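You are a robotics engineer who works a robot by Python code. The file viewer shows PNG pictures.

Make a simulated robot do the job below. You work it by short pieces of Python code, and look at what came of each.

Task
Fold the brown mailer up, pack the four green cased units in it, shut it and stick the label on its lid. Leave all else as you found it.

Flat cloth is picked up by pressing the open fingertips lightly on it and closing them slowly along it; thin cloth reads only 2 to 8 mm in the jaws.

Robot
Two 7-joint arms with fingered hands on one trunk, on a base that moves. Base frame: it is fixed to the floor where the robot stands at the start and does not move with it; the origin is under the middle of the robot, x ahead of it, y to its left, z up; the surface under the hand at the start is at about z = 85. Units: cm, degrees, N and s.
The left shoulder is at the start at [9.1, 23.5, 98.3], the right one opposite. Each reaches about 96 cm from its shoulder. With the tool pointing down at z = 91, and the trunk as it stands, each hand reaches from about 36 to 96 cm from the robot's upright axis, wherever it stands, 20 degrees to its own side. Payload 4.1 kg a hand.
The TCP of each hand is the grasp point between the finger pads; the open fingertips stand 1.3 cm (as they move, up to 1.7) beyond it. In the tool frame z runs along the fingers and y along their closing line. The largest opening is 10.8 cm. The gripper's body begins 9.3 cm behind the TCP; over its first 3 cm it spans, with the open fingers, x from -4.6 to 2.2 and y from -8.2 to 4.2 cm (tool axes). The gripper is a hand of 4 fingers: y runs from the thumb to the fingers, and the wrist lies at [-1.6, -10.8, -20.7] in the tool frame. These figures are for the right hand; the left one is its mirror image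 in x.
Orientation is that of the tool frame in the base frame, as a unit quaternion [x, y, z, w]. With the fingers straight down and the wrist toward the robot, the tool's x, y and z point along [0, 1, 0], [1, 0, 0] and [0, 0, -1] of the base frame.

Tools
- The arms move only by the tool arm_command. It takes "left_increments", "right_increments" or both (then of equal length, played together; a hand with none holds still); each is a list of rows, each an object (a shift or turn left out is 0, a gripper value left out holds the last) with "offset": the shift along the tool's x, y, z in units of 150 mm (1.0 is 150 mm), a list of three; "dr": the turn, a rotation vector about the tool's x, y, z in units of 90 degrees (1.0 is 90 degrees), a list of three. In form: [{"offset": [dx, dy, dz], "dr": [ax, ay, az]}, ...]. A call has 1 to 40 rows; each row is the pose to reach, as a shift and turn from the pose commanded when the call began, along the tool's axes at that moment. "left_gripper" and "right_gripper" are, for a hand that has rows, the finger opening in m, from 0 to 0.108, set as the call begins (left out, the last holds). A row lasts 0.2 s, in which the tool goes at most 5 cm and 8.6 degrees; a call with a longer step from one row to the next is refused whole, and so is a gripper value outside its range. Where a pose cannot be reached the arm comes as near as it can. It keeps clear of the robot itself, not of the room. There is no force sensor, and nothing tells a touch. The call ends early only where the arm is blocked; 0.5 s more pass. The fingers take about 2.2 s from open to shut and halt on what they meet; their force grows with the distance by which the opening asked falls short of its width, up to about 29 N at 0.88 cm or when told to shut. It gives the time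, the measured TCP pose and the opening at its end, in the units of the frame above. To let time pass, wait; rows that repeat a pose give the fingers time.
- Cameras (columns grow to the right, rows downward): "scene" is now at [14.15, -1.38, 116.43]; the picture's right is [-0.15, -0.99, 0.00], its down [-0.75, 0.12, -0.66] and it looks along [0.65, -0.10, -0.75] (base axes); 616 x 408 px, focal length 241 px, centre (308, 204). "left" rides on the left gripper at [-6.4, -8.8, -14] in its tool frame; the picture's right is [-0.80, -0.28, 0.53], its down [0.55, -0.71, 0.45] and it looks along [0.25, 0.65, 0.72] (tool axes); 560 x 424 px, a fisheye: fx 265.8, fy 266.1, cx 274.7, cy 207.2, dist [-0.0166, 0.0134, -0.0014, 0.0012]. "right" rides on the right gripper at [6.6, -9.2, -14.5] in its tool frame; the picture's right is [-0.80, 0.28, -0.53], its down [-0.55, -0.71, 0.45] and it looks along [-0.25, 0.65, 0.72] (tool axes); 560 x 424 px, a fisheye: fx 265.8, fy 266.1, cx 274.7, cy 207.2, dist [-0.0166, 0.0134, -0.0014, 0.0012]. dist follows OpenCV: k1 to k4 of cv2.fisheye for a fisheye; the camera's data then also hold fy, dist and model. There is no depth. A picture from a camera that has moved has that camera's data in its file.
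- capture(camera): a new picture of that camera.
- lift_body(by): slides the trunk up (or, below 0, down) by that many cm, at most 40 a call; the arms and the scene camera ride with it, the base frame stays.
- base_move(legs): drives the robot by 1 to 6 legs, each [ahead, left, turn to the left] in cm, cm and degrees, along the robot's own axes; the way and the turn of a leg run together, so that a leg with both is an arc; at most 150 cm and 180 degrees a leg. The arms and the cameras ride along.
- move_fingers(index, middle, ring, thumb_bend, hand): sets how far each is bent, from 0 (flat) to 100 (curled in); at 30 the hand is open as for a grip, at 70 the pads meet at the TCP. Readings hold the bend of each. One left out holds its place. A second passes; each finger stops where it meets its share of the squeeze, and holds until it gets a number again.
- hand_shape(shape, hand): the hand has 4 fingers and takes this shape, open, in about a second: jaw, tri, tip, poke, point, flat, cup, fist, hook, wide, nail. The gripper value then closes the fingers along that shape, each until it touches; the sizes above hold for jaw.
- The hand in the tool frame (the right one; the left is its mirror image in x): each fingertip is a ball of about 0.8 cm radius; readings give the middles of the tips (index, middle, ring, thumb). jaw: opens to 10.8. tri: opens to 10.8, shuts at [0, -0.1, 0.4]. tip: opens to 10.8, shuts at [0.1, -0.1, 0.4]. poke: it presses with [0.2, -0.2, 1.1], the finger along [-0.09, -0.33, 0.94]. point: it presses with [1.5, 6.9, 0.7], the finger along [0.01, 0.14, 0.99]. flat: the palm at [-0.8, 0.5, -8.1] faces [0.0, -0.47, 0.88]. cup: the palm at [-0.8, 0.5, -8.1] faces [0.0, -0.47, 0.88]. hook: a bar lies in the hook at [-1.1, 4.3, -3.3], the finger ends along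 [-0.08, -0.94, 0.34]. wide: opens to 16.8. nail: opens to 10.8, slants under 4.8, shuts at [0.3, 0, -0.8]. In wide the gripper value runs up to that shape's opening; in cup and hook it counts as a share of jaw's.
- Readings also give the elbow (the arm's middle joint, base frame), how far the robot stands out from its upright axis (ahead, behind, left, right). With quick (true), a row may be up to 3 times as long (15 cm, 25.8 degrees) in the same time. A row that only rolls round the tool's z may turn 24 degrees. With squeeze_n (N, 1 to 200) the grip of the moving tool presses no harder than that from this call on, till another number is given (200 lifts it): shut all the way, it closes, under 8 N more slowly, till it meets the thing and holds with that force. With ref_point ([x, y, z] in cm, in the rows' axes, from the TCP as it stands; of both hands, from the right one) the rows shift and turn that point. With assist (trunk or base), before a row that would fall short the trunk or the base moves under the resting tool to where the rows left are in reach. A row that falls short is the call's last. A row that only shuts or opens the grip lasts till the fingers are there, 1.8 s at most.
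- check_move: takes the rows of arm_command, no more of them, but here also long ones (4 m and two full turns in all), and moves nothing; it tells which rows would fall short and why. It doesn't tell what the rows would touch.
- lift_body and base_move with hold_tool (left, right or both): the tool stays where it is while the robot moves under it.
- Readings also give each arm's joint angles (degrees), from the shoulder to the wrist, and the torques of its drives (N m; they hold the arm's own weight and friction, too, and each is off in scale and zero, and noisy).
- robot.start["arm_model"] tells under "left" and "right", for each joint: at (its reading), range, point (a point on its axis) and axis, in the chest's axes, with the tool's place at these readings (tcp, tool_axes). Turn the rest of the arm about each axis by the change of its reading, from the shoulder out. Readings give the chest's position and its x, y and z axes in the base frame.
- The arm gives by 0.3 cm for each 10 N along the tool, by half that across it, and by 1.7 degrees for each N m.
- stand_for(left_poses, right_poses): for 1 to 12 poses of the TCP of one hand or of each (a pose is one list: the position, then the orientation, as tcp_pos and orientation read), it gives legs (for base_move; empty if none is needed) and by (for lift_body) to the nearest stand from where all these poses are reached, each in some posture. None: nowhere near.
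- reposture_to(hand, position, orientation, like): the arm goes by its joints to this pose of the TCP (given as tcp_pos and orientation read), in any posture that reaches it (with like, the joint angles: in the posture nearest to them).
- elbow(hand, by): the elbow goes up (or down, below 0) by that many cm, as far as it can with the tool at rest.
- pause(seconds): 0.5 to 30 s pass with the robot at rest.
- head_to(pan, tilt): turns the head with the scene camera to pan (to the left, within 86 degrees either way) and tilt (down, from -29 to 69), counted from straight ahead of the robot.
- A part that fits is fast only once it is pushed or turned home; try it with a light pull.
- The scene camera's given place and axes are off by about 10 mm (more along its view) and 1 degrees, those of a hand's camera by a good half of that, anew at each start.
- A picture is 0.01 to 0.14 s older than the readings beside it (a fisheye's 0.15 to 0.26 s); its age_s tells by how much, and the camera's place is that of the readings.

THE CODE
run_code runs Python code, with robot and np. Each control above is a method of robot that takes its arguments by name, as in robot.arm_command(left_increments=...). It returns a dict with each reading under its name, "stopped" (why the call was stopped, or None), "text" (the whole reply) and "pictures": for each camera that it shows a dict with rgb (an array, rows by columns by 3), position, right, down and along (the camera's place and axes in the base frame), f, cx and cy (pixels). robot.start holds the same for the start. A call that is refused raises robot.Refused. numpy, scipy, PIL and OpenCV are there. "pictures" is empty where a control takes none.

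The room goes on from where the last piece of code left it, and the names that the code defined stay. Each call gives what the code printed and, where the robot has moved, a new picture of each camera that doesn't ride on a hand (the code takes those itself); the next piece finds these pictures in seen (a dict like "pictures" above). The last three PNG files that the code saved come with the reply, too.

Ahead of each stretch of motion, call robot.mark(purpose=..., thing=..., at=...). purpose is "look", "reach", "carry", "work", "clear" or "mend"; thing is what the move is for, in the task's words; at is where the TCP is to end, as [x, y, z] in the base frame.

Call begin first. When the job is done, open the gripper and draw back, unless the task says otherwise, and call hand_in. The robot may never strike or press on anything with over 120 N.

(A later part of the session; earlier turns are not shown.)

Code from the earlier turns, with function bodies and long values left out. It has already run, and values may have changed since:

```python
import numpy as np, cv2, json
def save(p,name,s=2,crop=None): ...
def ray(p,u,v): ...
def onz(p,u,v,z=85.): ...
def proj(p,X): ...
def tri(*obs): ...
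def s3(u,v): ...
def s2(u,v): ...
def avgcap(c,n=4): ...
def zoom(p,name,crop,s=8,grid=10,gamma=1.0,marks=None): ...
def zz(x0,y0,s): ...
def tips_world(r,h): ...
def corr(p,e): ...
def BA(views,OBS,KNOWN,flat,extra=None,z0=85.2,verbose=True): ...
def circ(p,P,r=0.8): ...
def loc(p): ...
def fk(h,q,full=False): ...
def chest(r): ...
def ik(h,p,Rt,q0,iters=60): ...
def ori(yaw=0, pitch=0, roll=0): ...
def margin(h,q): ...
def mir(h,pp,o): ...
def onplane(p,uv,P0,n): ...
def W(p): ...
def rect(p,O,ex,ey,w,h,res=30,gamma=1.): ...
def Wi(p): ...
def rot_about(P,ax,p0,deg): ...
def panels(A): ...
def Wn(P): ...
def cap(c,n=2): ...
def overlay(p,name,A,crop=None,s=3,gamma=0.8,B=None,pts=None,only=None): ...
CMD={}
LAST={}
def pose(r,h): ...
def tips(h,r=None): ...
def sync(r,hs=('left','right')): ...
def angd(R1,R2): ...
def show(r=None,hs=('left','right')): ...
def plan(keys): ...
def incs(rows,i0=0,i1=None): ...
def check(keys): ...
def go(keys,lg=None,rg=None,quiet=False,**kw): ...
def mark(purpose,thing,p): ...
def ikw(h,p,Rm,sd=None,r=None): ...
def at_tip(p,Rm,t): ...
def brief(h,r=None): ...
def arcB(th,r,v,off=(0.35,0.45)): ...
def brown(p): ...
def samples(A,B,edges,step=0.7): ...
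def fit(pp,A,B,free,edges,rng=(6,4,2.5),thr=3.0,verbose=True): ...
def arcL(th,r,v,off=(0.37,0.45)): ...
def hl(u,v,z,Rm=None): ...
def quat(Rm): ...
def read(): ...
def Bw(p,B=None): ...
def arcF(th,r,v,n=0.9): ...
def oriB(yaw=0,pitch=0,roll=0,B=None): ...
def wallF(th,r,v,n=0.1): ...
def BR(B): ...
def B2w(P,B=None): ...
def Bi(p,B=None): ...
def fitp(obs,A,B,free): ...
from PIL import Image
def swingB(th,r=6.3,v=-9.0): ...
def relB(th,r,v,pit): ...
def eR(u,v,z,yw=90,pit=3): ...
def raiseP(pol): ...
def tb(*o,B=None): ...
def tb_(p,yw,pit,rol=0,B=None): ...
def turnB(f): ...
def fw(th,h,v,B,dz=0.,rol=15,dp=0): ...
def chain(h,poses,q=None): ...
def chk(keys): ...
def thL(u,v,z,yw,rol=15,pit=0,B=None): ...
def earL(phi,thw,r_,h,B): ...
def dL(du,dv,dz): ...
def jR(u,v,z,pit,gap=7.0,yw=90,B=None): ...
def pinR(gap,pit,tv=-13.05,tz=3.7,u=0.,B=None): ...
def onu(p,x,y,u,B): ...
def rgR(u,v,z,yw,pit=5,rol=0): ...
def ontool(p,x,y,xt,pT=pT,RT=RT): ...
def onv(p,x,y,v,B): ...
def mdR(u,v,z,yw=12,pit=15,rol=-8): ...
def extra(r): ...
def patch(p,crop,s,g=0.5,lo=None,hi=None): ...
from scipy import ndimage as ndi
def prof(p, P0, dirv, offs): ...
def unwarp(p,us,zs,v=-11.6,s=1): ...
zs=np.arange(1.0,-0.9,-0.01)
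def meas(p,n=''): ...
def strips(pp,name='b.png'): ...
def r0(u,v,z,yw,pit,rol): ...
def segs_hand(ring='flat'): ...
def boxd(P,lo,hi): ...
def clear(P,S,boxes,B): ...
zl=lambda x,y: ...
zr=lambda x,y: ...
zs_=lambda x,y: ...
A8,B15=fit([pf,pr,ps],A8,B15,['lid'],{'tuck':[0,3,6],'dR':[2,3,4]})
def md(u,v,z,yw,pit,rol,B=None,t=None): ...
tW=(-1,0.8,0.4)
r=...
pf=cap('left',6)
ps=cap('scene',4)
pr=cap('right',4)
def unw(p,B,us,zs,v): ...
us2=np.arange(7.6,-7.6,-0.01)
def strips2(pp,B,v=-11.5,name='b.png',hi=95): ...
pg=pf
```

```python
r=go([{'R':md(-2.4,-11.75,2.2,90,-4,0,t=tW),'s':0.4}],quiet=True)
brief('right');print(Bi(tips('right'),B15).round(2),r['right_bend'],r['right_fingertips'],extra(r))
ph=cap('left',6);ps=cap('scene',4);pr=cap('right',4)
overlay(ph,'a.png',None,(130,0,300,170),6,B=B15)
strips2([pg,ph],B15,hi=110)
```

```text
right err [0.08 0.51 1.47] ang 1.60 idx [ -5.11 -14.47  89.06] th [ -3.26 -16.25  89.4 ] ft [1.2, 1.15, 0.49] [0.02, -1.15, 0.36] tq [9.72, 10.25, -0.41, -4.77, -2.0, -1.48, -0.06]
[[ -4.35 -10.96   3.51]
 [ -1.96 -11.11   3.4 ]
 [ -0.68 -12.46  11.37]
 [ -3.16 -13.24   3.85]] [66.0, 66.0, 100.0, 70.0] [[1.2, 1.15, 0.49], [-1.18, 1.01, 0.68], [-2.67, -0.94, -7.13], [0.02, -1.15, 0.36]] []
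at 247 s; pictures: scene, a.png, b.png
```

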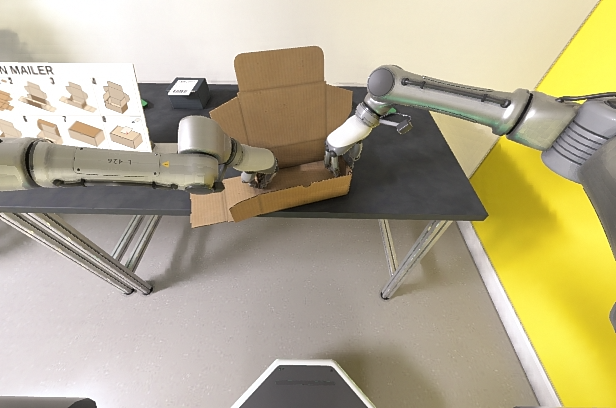

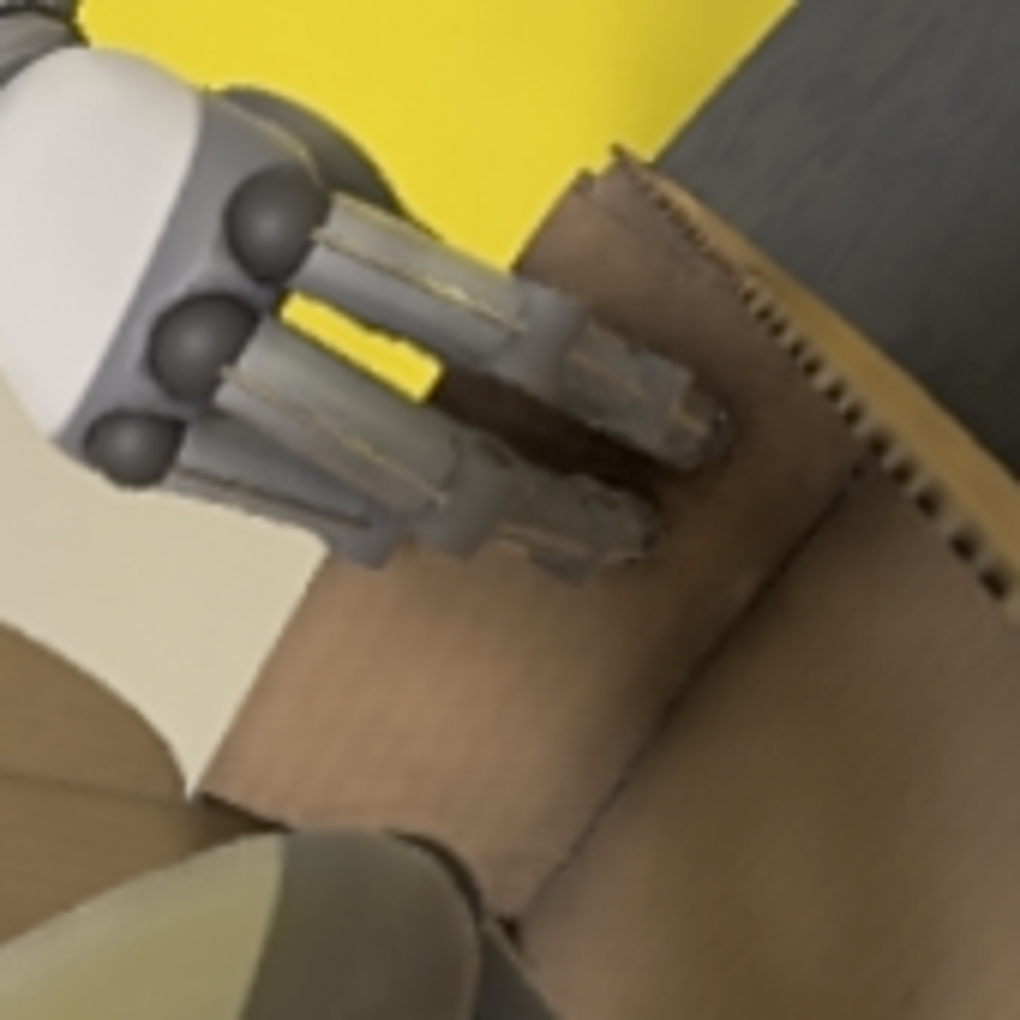

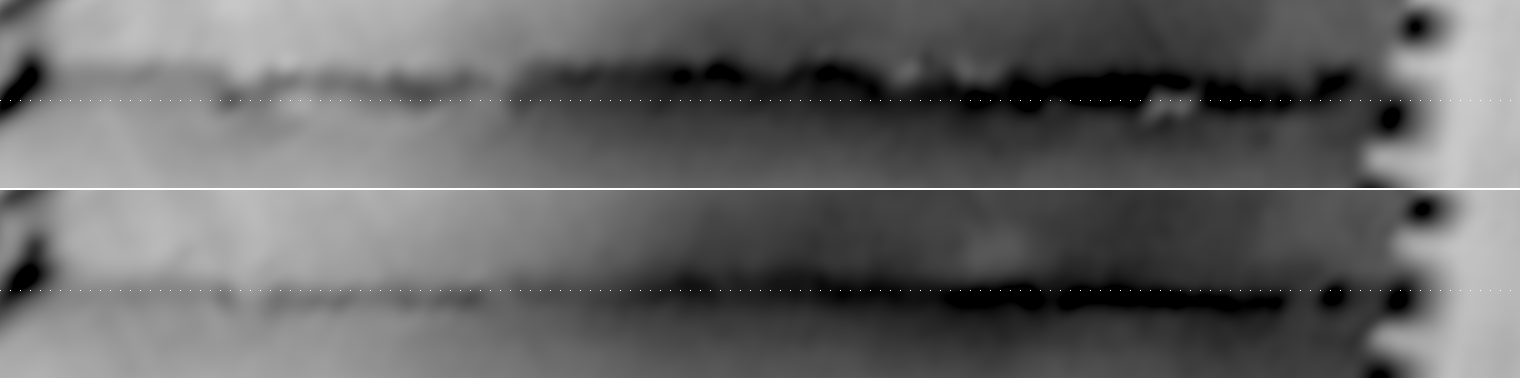

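```python
mark('clear','brown mailer: right inner wall',md(-2.4,-11.75,5.6,90,-4,0,t=tW)[0])
r=robot.move_fingers(index=48,middle=48,thumb_bend=56,hand='right');LAST['r']=r
r=go([{'R':md(-2.4,-11.75,5.4,90,-4,0,t=tW),'s':1.0}],quiet=True)
brief('right');print(Bi(tips('right'),B15).round(2),r['right_bend'],r['right_fingertips'],extra(r))
pi_=cap('left',6);ps=cap('scene',4);pr=cap('right',4)
overlay(pi_,'a.png',None,(130,0,300,170),6,B=B15)
strips2([pg,ph,pi_],B15,hi=110)
```

```text
right err [0.1  0.07 0.15] ang 0.24 idx [ -5.6  -12.41  90.76] th [ -2.49 -18.24  91.46] ft [0.89, 3.67, 0.54] [-0.21, -2.88, 0.29] tq [24.14, 7.71, 11.28, -0.32, -0.15, 0.28, -0.11]
[[ -4.15  -8.85   5.21]
 [ -2.17  -8.91   5.27]
 [ -0.64 -13.    12.84]
 [ -3.08 -15.38   5.91]] [48.0, 48.0, 100.0, 54.0] [[0.89, 3.67, 0.54], [-1.09, 3.62, 0.48], [-2.64, -0.97, -6.79], [-0.21, -2.88, 0.29]] []
at 250 s; pictures: scene, a.png, b.png
```

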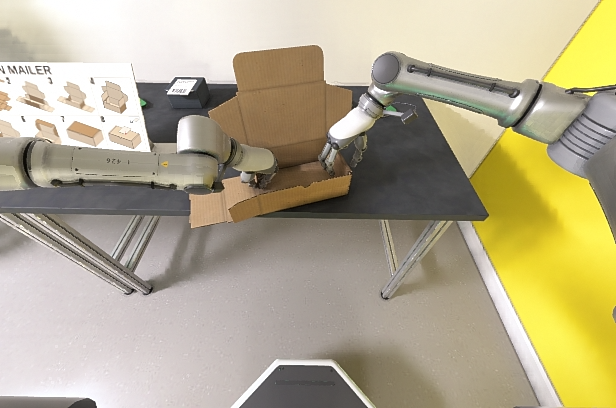

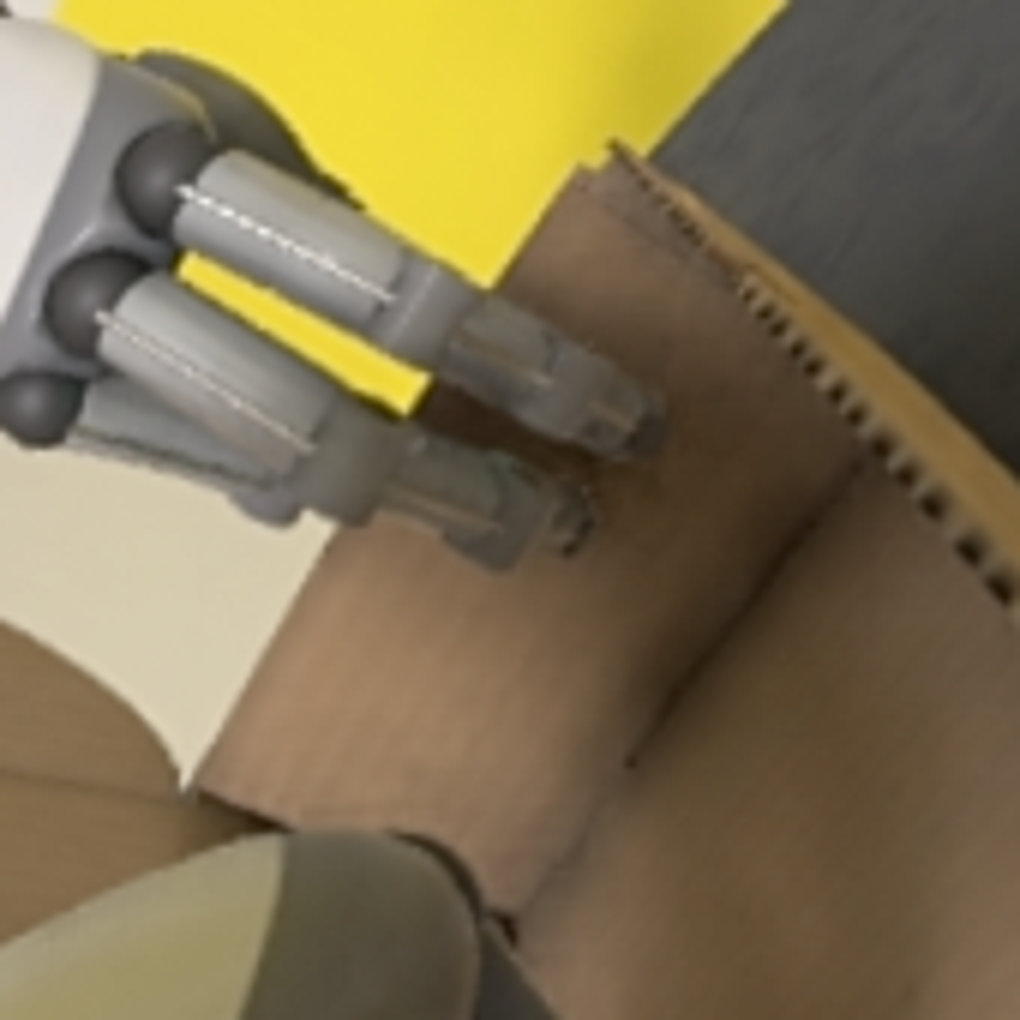

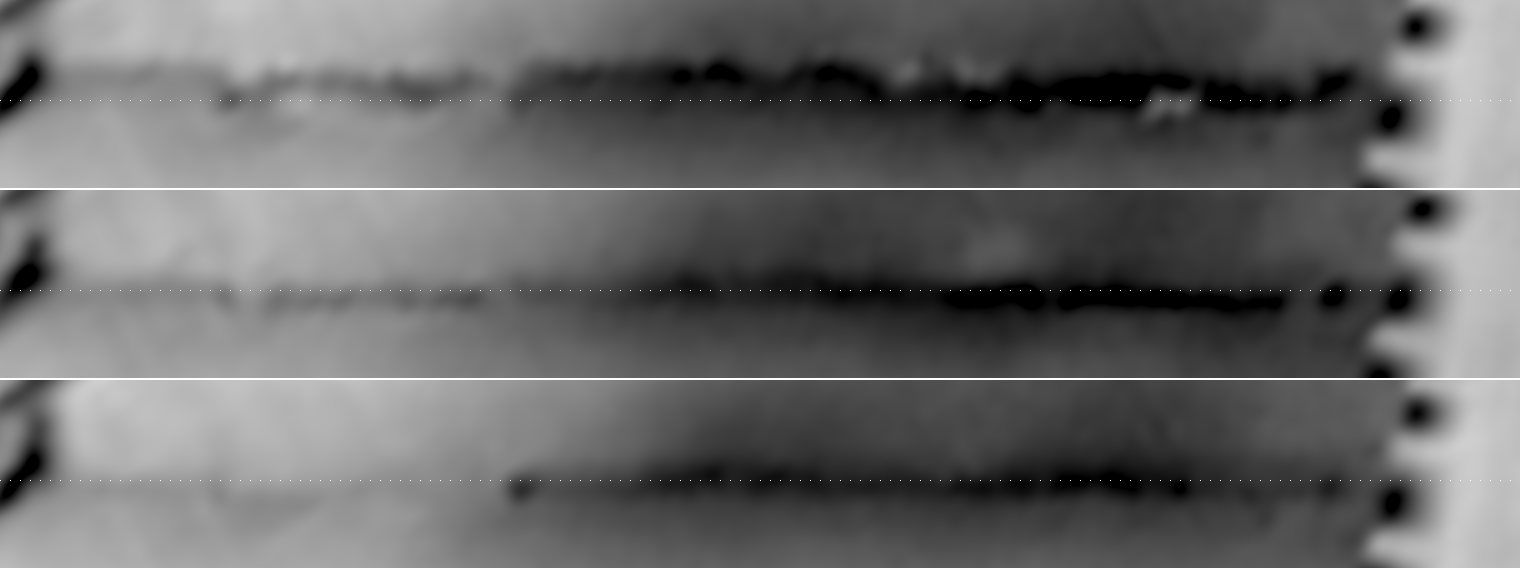

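```python
pf=cap('left',4);pr=cap('right',4);ps=cap('scene',4)
A9,B16=fit([pf,pr,ps],A8,B15,['u','v','yaw'],{'SL':[0,2],'IL':[0,1,2],'slotL-1':[0,2]},rng=(4,2.5))
A9,B16=fit([pf,pr,ps],A9,B16,['lid'],{'tuck':[0,3,6],'dR':[2,3,4]},rng=(4,2.5))
A9['F']=84.5
overlay(pf,'a.png',A9,(100,0,560,424),2.4,B=B16)
overlay(ps,'c.png',A9,(170,30,400,240),5,B=B16)
BOX=B16
print(Bi(tips('left'),B16).round(2),LAST['r']['left_fingertips'])
print([Bw([u,v,0],B16).round(1).tolist() for u,v in [(-7.05,29.2),(-3,26),(-3,27),(0,29.2)]])
```

```text
{'u': -4.65, 'v': -3.01, 'yaw': 17.36} n [32, 39, 60] med 0.59
{'lid': -12.89} n [33, 6, 60] med 0.51
[[ 1.32 10.29  0.66]
 [ 3.02 10.34  1.13]
 [ 4.6   9.44  1.57]
 [ 2.03 11.56  0.62]] [[-0.62, -0.99, -0.15], [1.14, -0.97, -0.09], [2.74, -0.01, -0.05], [0.09, -2.23, 0.12]]
[[-20.1, 22.8, 85.6], [-15.3, 20.9, 85.6], [-15.6, 21.9, 85.6], [-13.4, 24.9, 85.6]]
at 250 s; pictures: a.png, c.png
```

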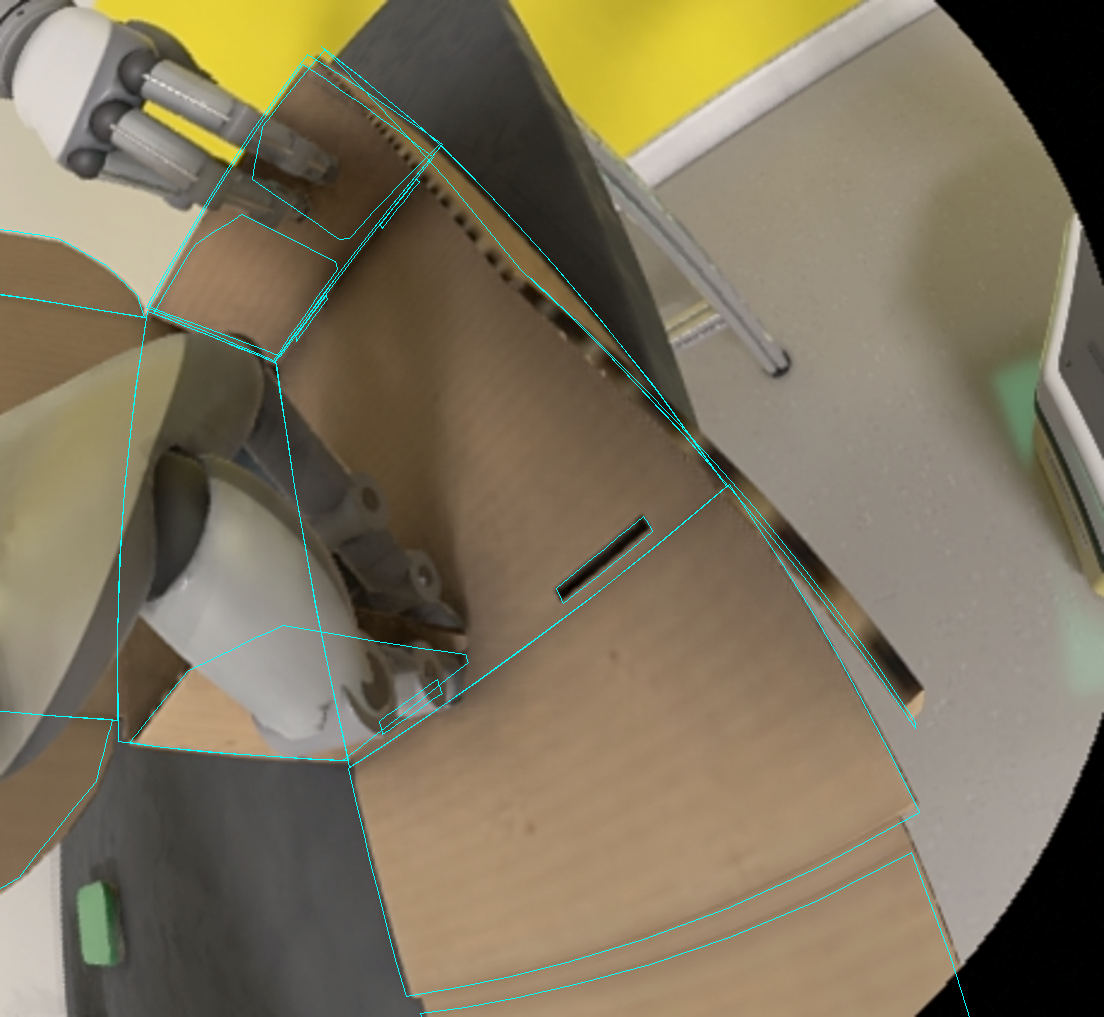

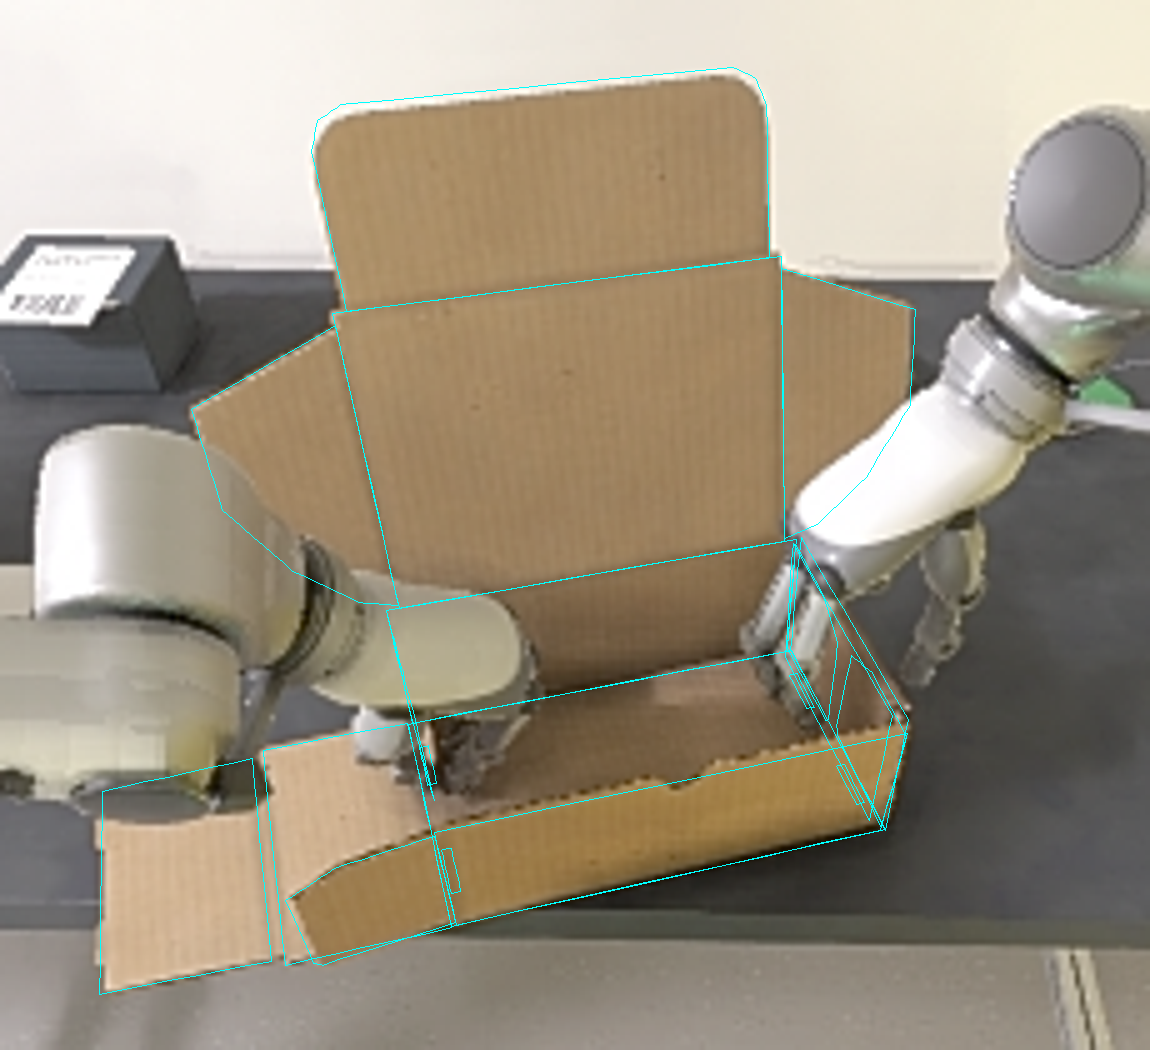

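```python
def P16(u,v,z,yw,pit=0,rol=0,t=(0,0,0),B=None):
    B=B or B16
    return at_tip(Bw([u,v,z],B),oriB(yw,pit,rol,B),t)
kR=[{'R':P16(-2.9,-12.0,9.8,89,-2),'s':2.5},{'R':P16(-0.7,-5.6,9.4,58,1),'s':2.5},{'R':P16(-0.3,-5,2.4,50,2),'s':2.5},{'R':P16(-0.3,-5,0.25,50,2),'s':0.8}]
tT=(0.3,-3.4,0.25)
kL=[{'L':P16(1.2,11.6,9.8,-84,0,14),'s':2.2},{'L':P16(-3,16,10.5,-35,0,5),'s':3},{'L':P16(-10.9,17.0,8.8,14,0,0,t=tT),'s':3},{'L':P16(-10.7,17.0,5.0,22,0,0,t=tT),'s':2}]
print(chk(kR),chk(kL));chain('right',[k['R'] for k in kR]);chain('left',[k['L'] for k in kL])
kE=[P16(-6.6,17.0,5.0,24,t=tT),P16(-3.6,15.4,5.0,22,t=tT),P16(-3.0,12,5.0,12,t=tT),P16(0.4,7.15,5.3,8)]
chain('left',[k['L'] for k in kL]+kE);print(chk(kL+[{'L':P} for P in kE]))
```

```text
OK (row 17: joint 4, 6 at its end (1 is at the shoulder); short by 1.0 cm
r [ -3.8 -15.3  95.4] [ 71.  47. -57.  94. 109. -75. -49.] 0.0 0.0 elb [-24. -48. 115.] wr [ -0. -22. 112.] d 58.2
r [-3.6 -8.6 95. ] [ 69.  46. -62. 106.  85. -57.  -4.] 0.0 0.0 elb [-24. -48. 113.] wr [ -4. -17. 111.] d 55.6
r [-3.4 -7.9 88. ] [ 62.  43. -65. 106.  70. -52.   6.] 0.0 0.0 elb [-26. -48. 108.] wr [ -5. -16. 104.] d 56.3
r [-3.4 -7.9 85.8] [ 60.  42. -65. 105.  68. -52.   5.] 0.0 0.0 elb [-26. -47. 106.] wr [ -5. -16. 102.] d 56.9
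l [-7.   8.4 95.4] [ 68.  67. -72. 127.  62. -48.  13.] 0.0 0.0 elb [-32.  46. 118.] wr [-12.  14. 112.] d 46.1
l [-12.3  11.4  96. ] [ 66.  68. -74. 141.  42. -75.  75.] 0.0 0.0 elb [-33.  47. 118.] wr [-19.  14. 112.] d 38.9
l [-17.1  11.5  94.6] [ 86.  59. -96. 143.  52. -99. 140.] 2.84 4.1 elb [-27.  40. 124.] wr [-22.   9. 111.] d 37.4
l [-17.1  11.9  90.8] [  83.   56.  -99.  143.   51. -102.  148.] 0.72 1.05 elb [-26.  39. 121.] wr [-23.   9. 107.] d 37.3
l [-7.   8.4 95.4] [ 68.  67. -72. 127.  62. -48.  13.] 0.0 0.0 elb [-32.  46. 118.] wr [-12.  14. 112.] d 46.1
l [-12.3  11.4  96. ] [ 66.  68. -74. 141.  42. -75.  75.] 0.0 0.0 elb [-33.  47. 118.] wr [-19.  14. 112.] d 38.9
l [-17.1  11.5  94.6] [ 86.  59. -96. 143.  52. -99. 140.] 2.84 4.1 elb [-27.  40. 124.] wr [-22.   9. 111.] d 37.4
l [-17.1  11.9  90.8] [  83.   56.  -99.  143.   51. -102.  148.] 0.72 1.05 elb [-26.  39. 121.] wr [-23.   9. 107.] d 37.3
l [-13.3  13.3  90.8] [ 82.  57. -97. 138.  52. -99. 143.] 0.0 0.0 elb [-26.  40. 121.] wr [-20.  10. 107.] d 40.2
l [-9.9 12.5 90.8] [ 81.  56. -95. 132.  51. -96. 137.] 0.0 0.0 elb [-26.  39. 121.] wr [-17.   9. 107.] d 43.3
l [-8.   8.9 90.8] [ 80.  52. -93. 128.  47. -93. 128.] 0.0 0.0 elb [-25.  38. 120.] wr [-15.   7. 107.] d 45.1
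l [-6.4  3.9 90.8] [ 83.  46. -93. 123.  48. -92. 126.] 0.0 0.0 elb [-23.  34. 120.] wr [-14.   2. 107.] d 47.7
(row 17: joint 4, 6 at its end (1 is at the shoulder); short by 1.0 cm
at 250 s; pictures: scene
```

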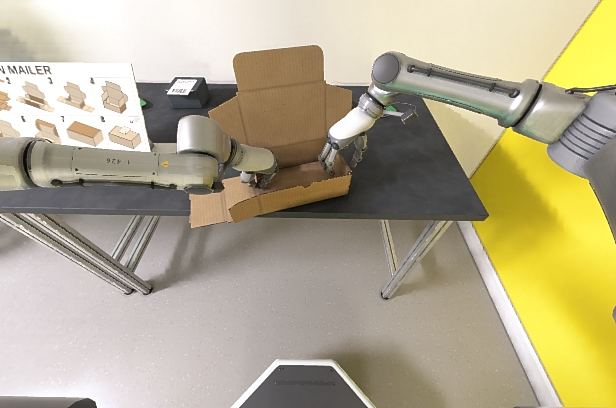

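```python
kL=[{'L':P16(1.2,11.6,9.8,-84,0,14),'s':2.2},{'L':P16(-3,16,10.2,-42,-10,8),'s':3},{'L':P16(-10.9,17.0,10.0,4,-20,4,t=tT),'s':3},{'L':P16(-10.7,17.0,5.4,14,-20,4,t=tT),'s':2}]
kE=[P16(-6.6,17.0,5.3,20,-14,2,t=tT),P16(-3.6,15.4,5.2,20,-7,0,t=tT),P16(-3.0,12,5.0,12,-2,t=tT),P16(0.4,7.15,5.3,8)]
chain('left',[k['L'] for k in kL]+kE);print(chk(kL+[{'L':P} for P in kE]))
ftL=np.array([[-0.9,3.4,0.45],[1,3.4,0.45],[2.8,3.6,0],[0.3,-3.4,0.25]])
for P in [k['L'] for k in kL]+kE: print(Bi(P[0]+ftL@P[1].T,B16).round(1).tolist())
```

```text
l [-7.   8.4 95.4] [ 68.  67. -72. 127.  62. -48.  13.] 0.0 0.0 elb [-32.  46. 118.] wr [-12.  14. 112.] d 46.1
l [-12.3  11.4  95.8] [ 74.  67. -78. 136.  57. -74.  63.] 0.0 0.0 elb [-31.  45. 121.] wr [-17.  13. 113.] d 41.4
l [-17.   10.9  94.6] [ 88.  64. -90. 138.  73. -83. 114.] 0.0 0.0 elb [-29.  42. 126.] wr [-18.  11. 113.] d 40.0
l [-17.   11.5  90. ] [ 82.  61. -92. 136.  68. -84. 124.] 0.0 0.0 elb [-28.  42. 123.] wr [-18.  11. 108.] d 41.0
l [-13.2  13.   90.3] [ 81.  61. -91. 133.  63. -87. 129.] 0.0 0.0 elb [-28.  42. 122.] wr [-16.  12. 108.] d 42.9
l [-9.8 12.4 90.6] [ 80.  58. -91. 130.  56. -91. 130.] 0.0 0.0 elb [-27.  41. 121.] wr [-15.  10. 108.] d 44.4
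l [-8.   9.  90.7] [ 80.  53. -92. 128.  49. -92. 126.] 0.0 0.0 elb [-25.  38. 120.] wr [-15.   7. 107.] d 45.5
l [-6.4  3.9 90.8] [ 83.  46. -93. 123.  48. -92. 126.] 0.0 0.0 elb [-23.  34. 120.] wr [-14.   2. 107.] d 47.7
OK
[[0.8, 8.1, 9.1], [2.6, 8.3, 9.6], [4.3, 8.3, 10.5], [1.2, 15.0, 9.6]]
[[-1.1, 13.2, 9.0], [0.2, 14.6, 9.3], [1.5, 15.6, 10.0], [-5.3, 18.5, 10.6]]
[[-4.5, 16.3, 7.4], [-4.6, 18.2, 7.5], [-4.4, 19.9, 8.0], [-10.9, 17.0, 10.0]]
[[-4.3, 17.4, 2.8], [-4.7, 19.2, 2.9], [-4.8, 21.0, 3.4], [-10.7, 17.0, 5.4]]
[[-0.0, 18.1, 3.4], [-0.7, 19.9, 3.5], [-1.0, 21.7, 3.9], [-6.6, 17.0, 5.3]]
[[3.1, 16.6, 4.2], [2.5, 18.4, 4.2], [2.1, 20.1, 4.6], [-3.6, 15.4, 5.2]]
[[3.9, 12.2, 4.6], [3.5, 14.1, 4.6], [3.3, 15.9, 5.0], [-3.0, 12.0, 5.0]]
[[3.9, 6.7, 4.8], [3.6, 8.6, 4.8], [3.6, 10.4, 5.3], [-3.0, 7.0, 5.0]]
at 250 s; pictures: scene
```

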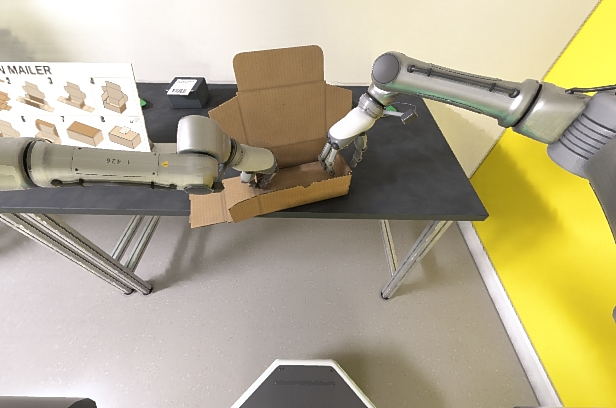

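```python
mark('work','brown mailer: hold its floor',kR[-1]['R'][0])
r=go(kR,quiet=True);brief('right');print(Bi(tips('right'),B16).round(2),r['right_bend'])
mark('reach','brown mailer: left ears',kL[-1]['L'][0])
r=go(kL,lg=5.2,quiet=True);brief('left');print(Bi(tips('left'),B16).round(2),r['left_bend'],r['left_fingertips'])
pf=cap('left',3);pr=cap('right',3);ps=cap('scene',3)
A9['eBL']=60;A9['B']=87
overlay(pf,'a.png',A9,None,2.2,B=B16)
overlay(pr,'b.png',A9,None,2.2,B=B16)
overlay(ps,'c.png',A9,(170,30,400,240),5,B=B16)
```

```text
right err [-0.24  0.06  0.73] ang 0.42 idx [-3.07 -4.08 86.1 ] th [ -4.62 -10.42  86.15] ft [0.89, 3.67, 0.54] [-0.14, -2.77, 0.3] tq [17.1, 5.43, 5.21, -2.22, -0.64, -0.17, -0.45]
[[ 1.19 -1.49  0.55]
 [ 2.7  -2.77  0.65]
 [ 0.68 -7.5   7.74]
 [-2.18 -7.07  0.6 ]] [48.0, 48.0, 100.0, 54.0]
left err [-0.19 -0.11  0.44] ang 0.35 idx [-14.26  12.25  88.94] th [-20.14   9.93  91.36] ft [-0.76, 3.28, 0.35] [0.32, -3.4, 0.28] tq [19.0, 7.6, 8.93, 0.63, -1.3, -0.39, 0.07]
[[ -4.62  17.43   3.39]
 [ -5.03  19.16   3.43]
 [ -5.14  20.84   3.86]
 [-10.93  16.98   5.81]] [51.0, 51.0, 51.0, 51.0] [[-0.76, 3.28, 0.35], [1.01, 3.29, 0.44], [2.7, 3.42, 0.06], [0.32, -3.4, 0.28]]
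at 257 s; pictures: scene, a.png, b.png, c.png
```

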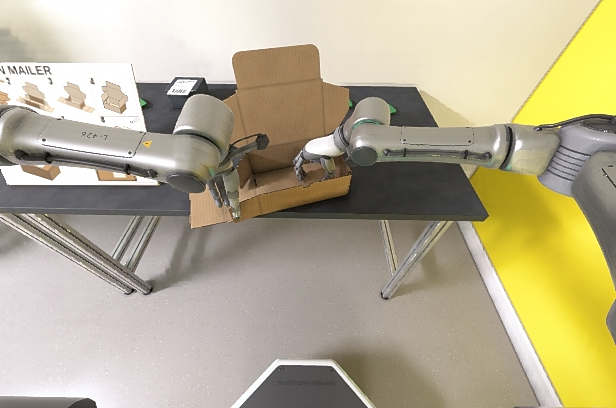

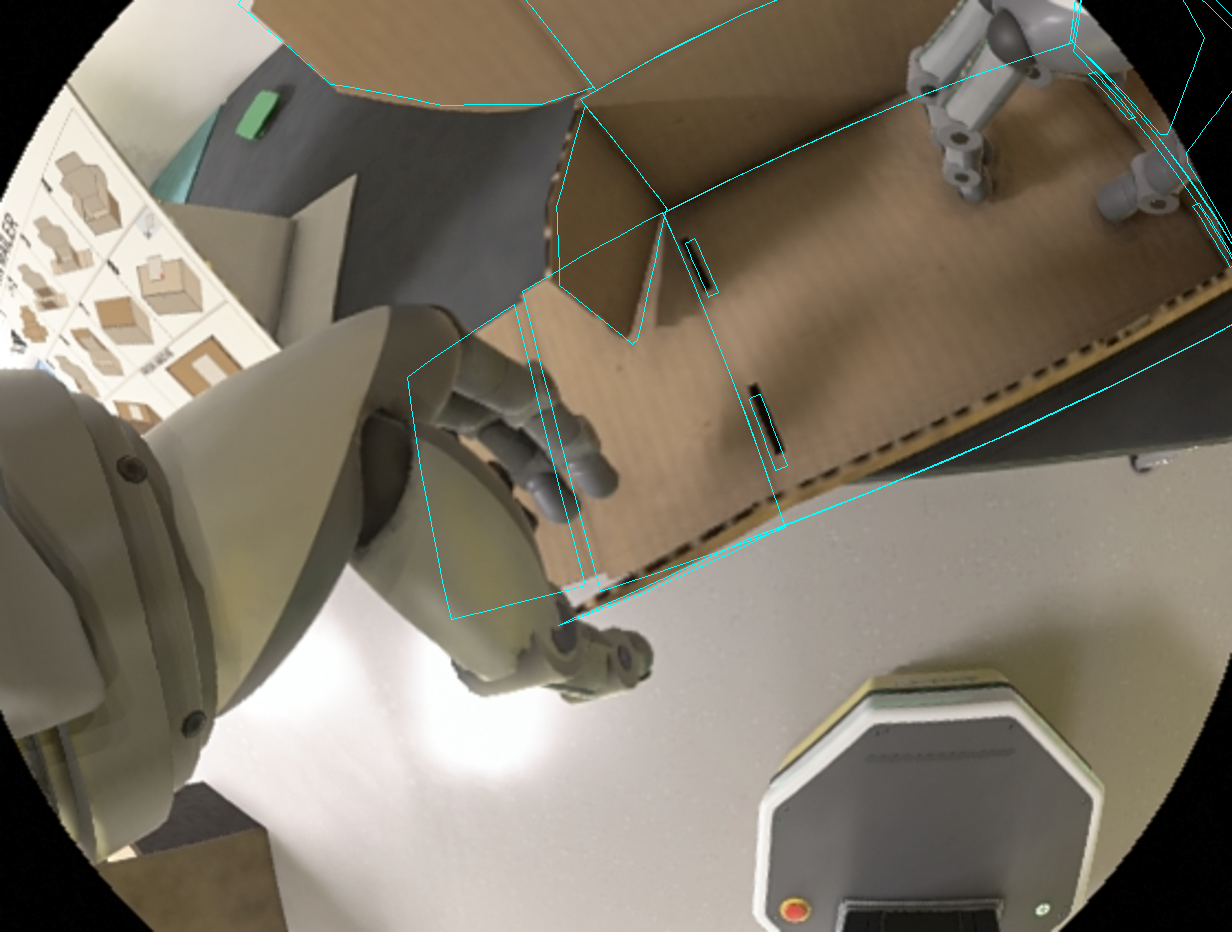

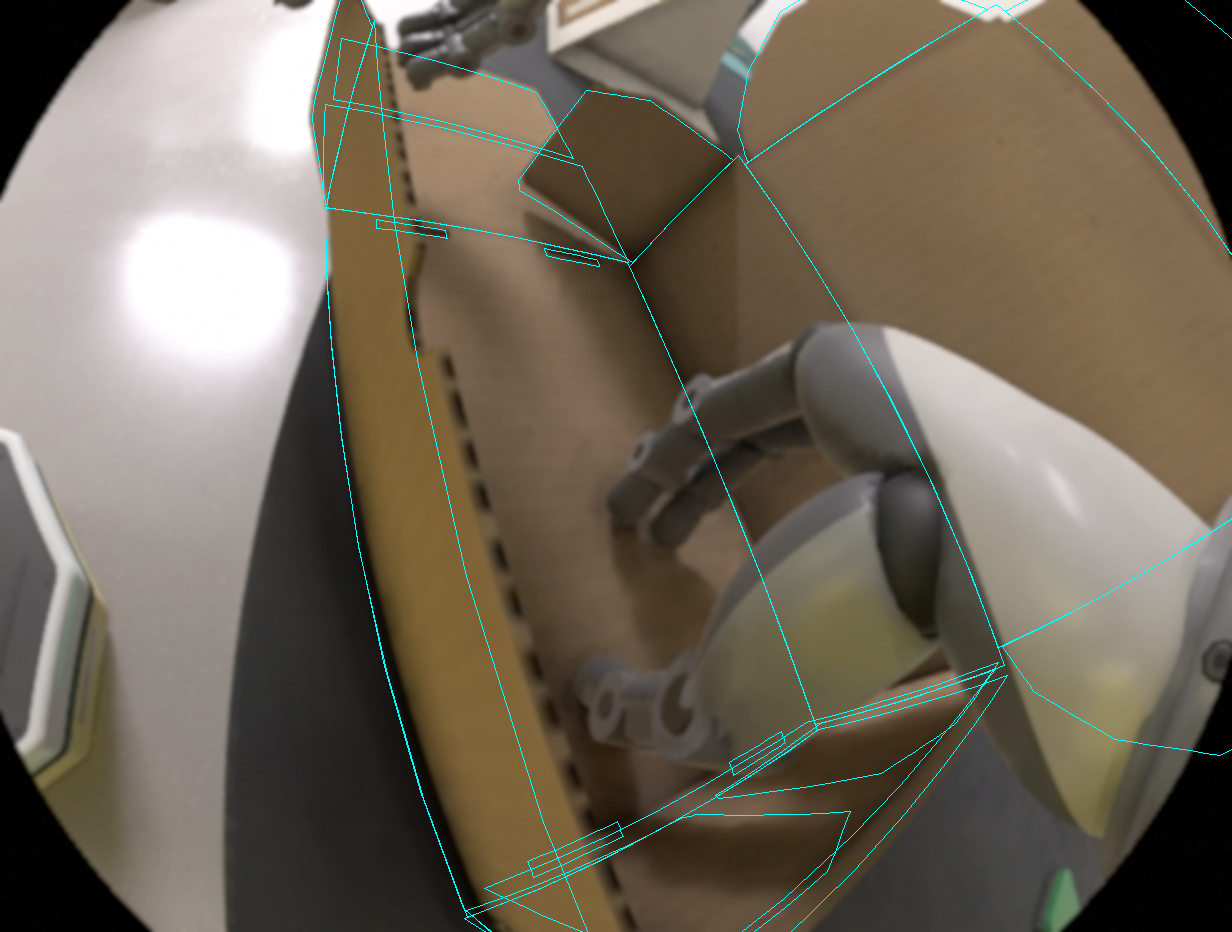

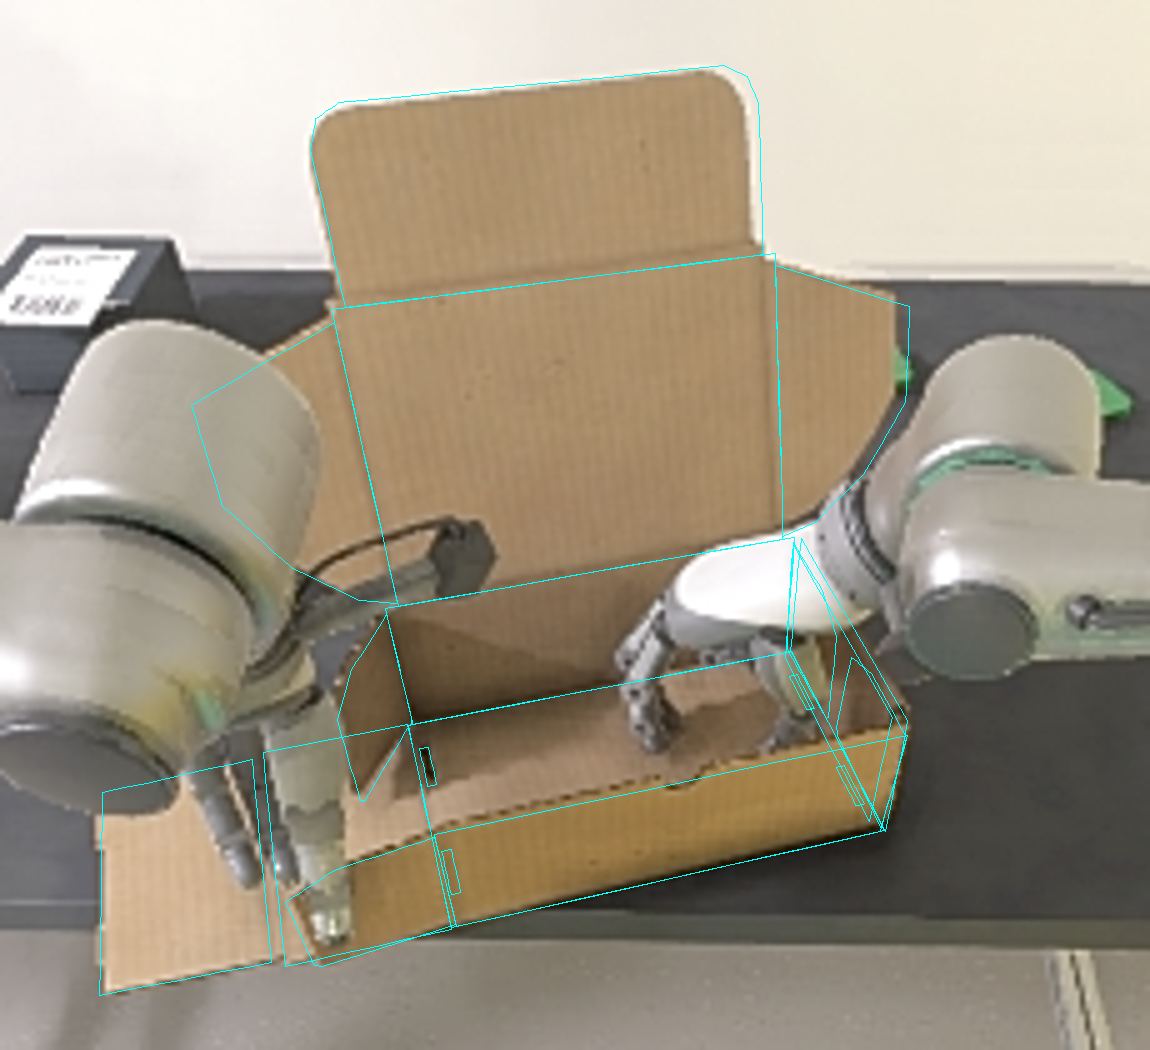

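```python
A9,B17=fit([pf,pr,ps],A9,B16,['u','v','yaw','B','eBL'],{'SL':[0,2],'IL':[0,1,2],'slotL-1':[0,1,2,3],'slotL1':[0,1,2,3],'eBL':[2,3,4]},rng=(4,2.5))
A9['F']=86;BOX=B17
overlay(pf,'a.png',A9,(180,0,560,320),3,B=B17)
def P17(u,v,z,yw,pit=0,rol=0,t=(0,0,0)): return P16(u,v,z,yw,pit,rol,t,B=B17)
kE=[{'L':P17(-6.6,17.0,5.0,20,-14,2,t=tT),'s':2.2},{'L':P17(-3.6,15.4,4.9,20,-7,0,t=tT),'s':2.0},{'L':P17(-3.1,12,4.7,12,-2,t=tT),'s':1.8},{'L':P17(0.35,7.2,5.0,8),'s':1.5}]
print(chk(kE))
```

```text
{'u': -4.22, 'v': -2.83, 'yaw': 18.57, 'B': 85.8, 'eBL': 57.27} n [56, 49, 80] med 0.34
OK
at 257 s; pictures: scene, a.png
```

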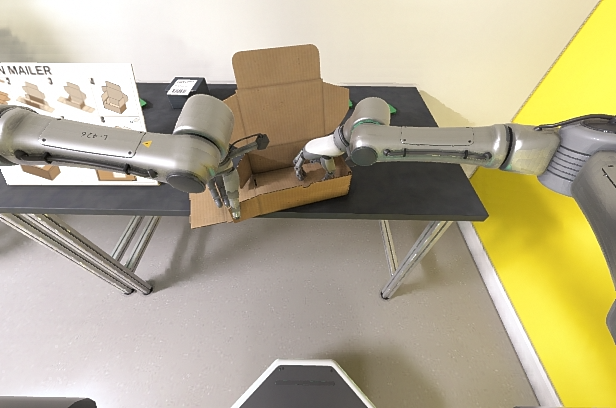

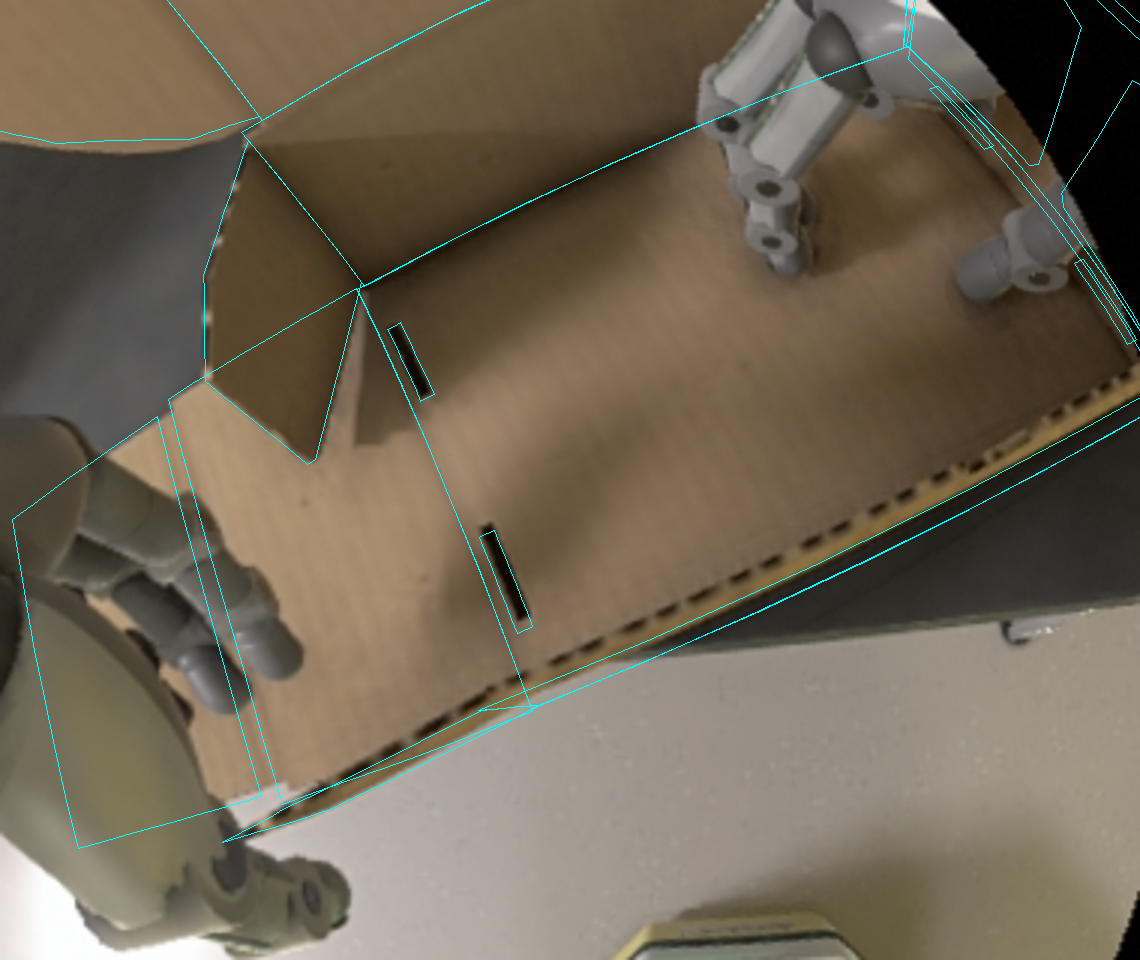

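```python
mark('work','brown mailer: left ears',kE[-1]['L'][0])
r=go(kE,quiet=True);brief('left');brief('right');print(Bi(tips('left'),B17).round(2),r['left_bend'])
pf=cap('left',3);pr=cap('right',3);ps=cap('scene',3)
A9['eBL']=152;A9['eFL']=152
overlay(pf,'a.png',A9,None,2.2,B=B17)
overlay(pr,'b.png',A9,(100,0,460,240),3.4,B=B17)
```

```text
left err [0.   0.05 0.45] ang 0.16 idx [-2.86  4.83 90.58] th [-9.36  2.93 90.71] ft [-0.89, 3.27, 0.43] [0.32, -3.4, 0.28] tq [20.89, 6.77, 9.02, 0.75, -1.36, -0.4, -0.03]
right err [-0.05 -0.1   0.75] ang 0.30 idx [-2.89 -4.23 86.13] th [ -4.25 -10.42  86.34] ft [0.89, 3.67, 0.54] [-0.25, -2.55, 0.12] tq [16.64, 4.53, 5.59, -0.44, -0.06, 0.11, -0.2]
[[ 3.73  6.82  5.03]
 [ 3.49  8.71  5.02]
 [ 3.38 10.4   5.4 ]
 [-3.04  7.09  5.16]] [51.0, 51.0, 51.0, 51.0]
at 261 s; pictures: scene, a.png, b.png
```

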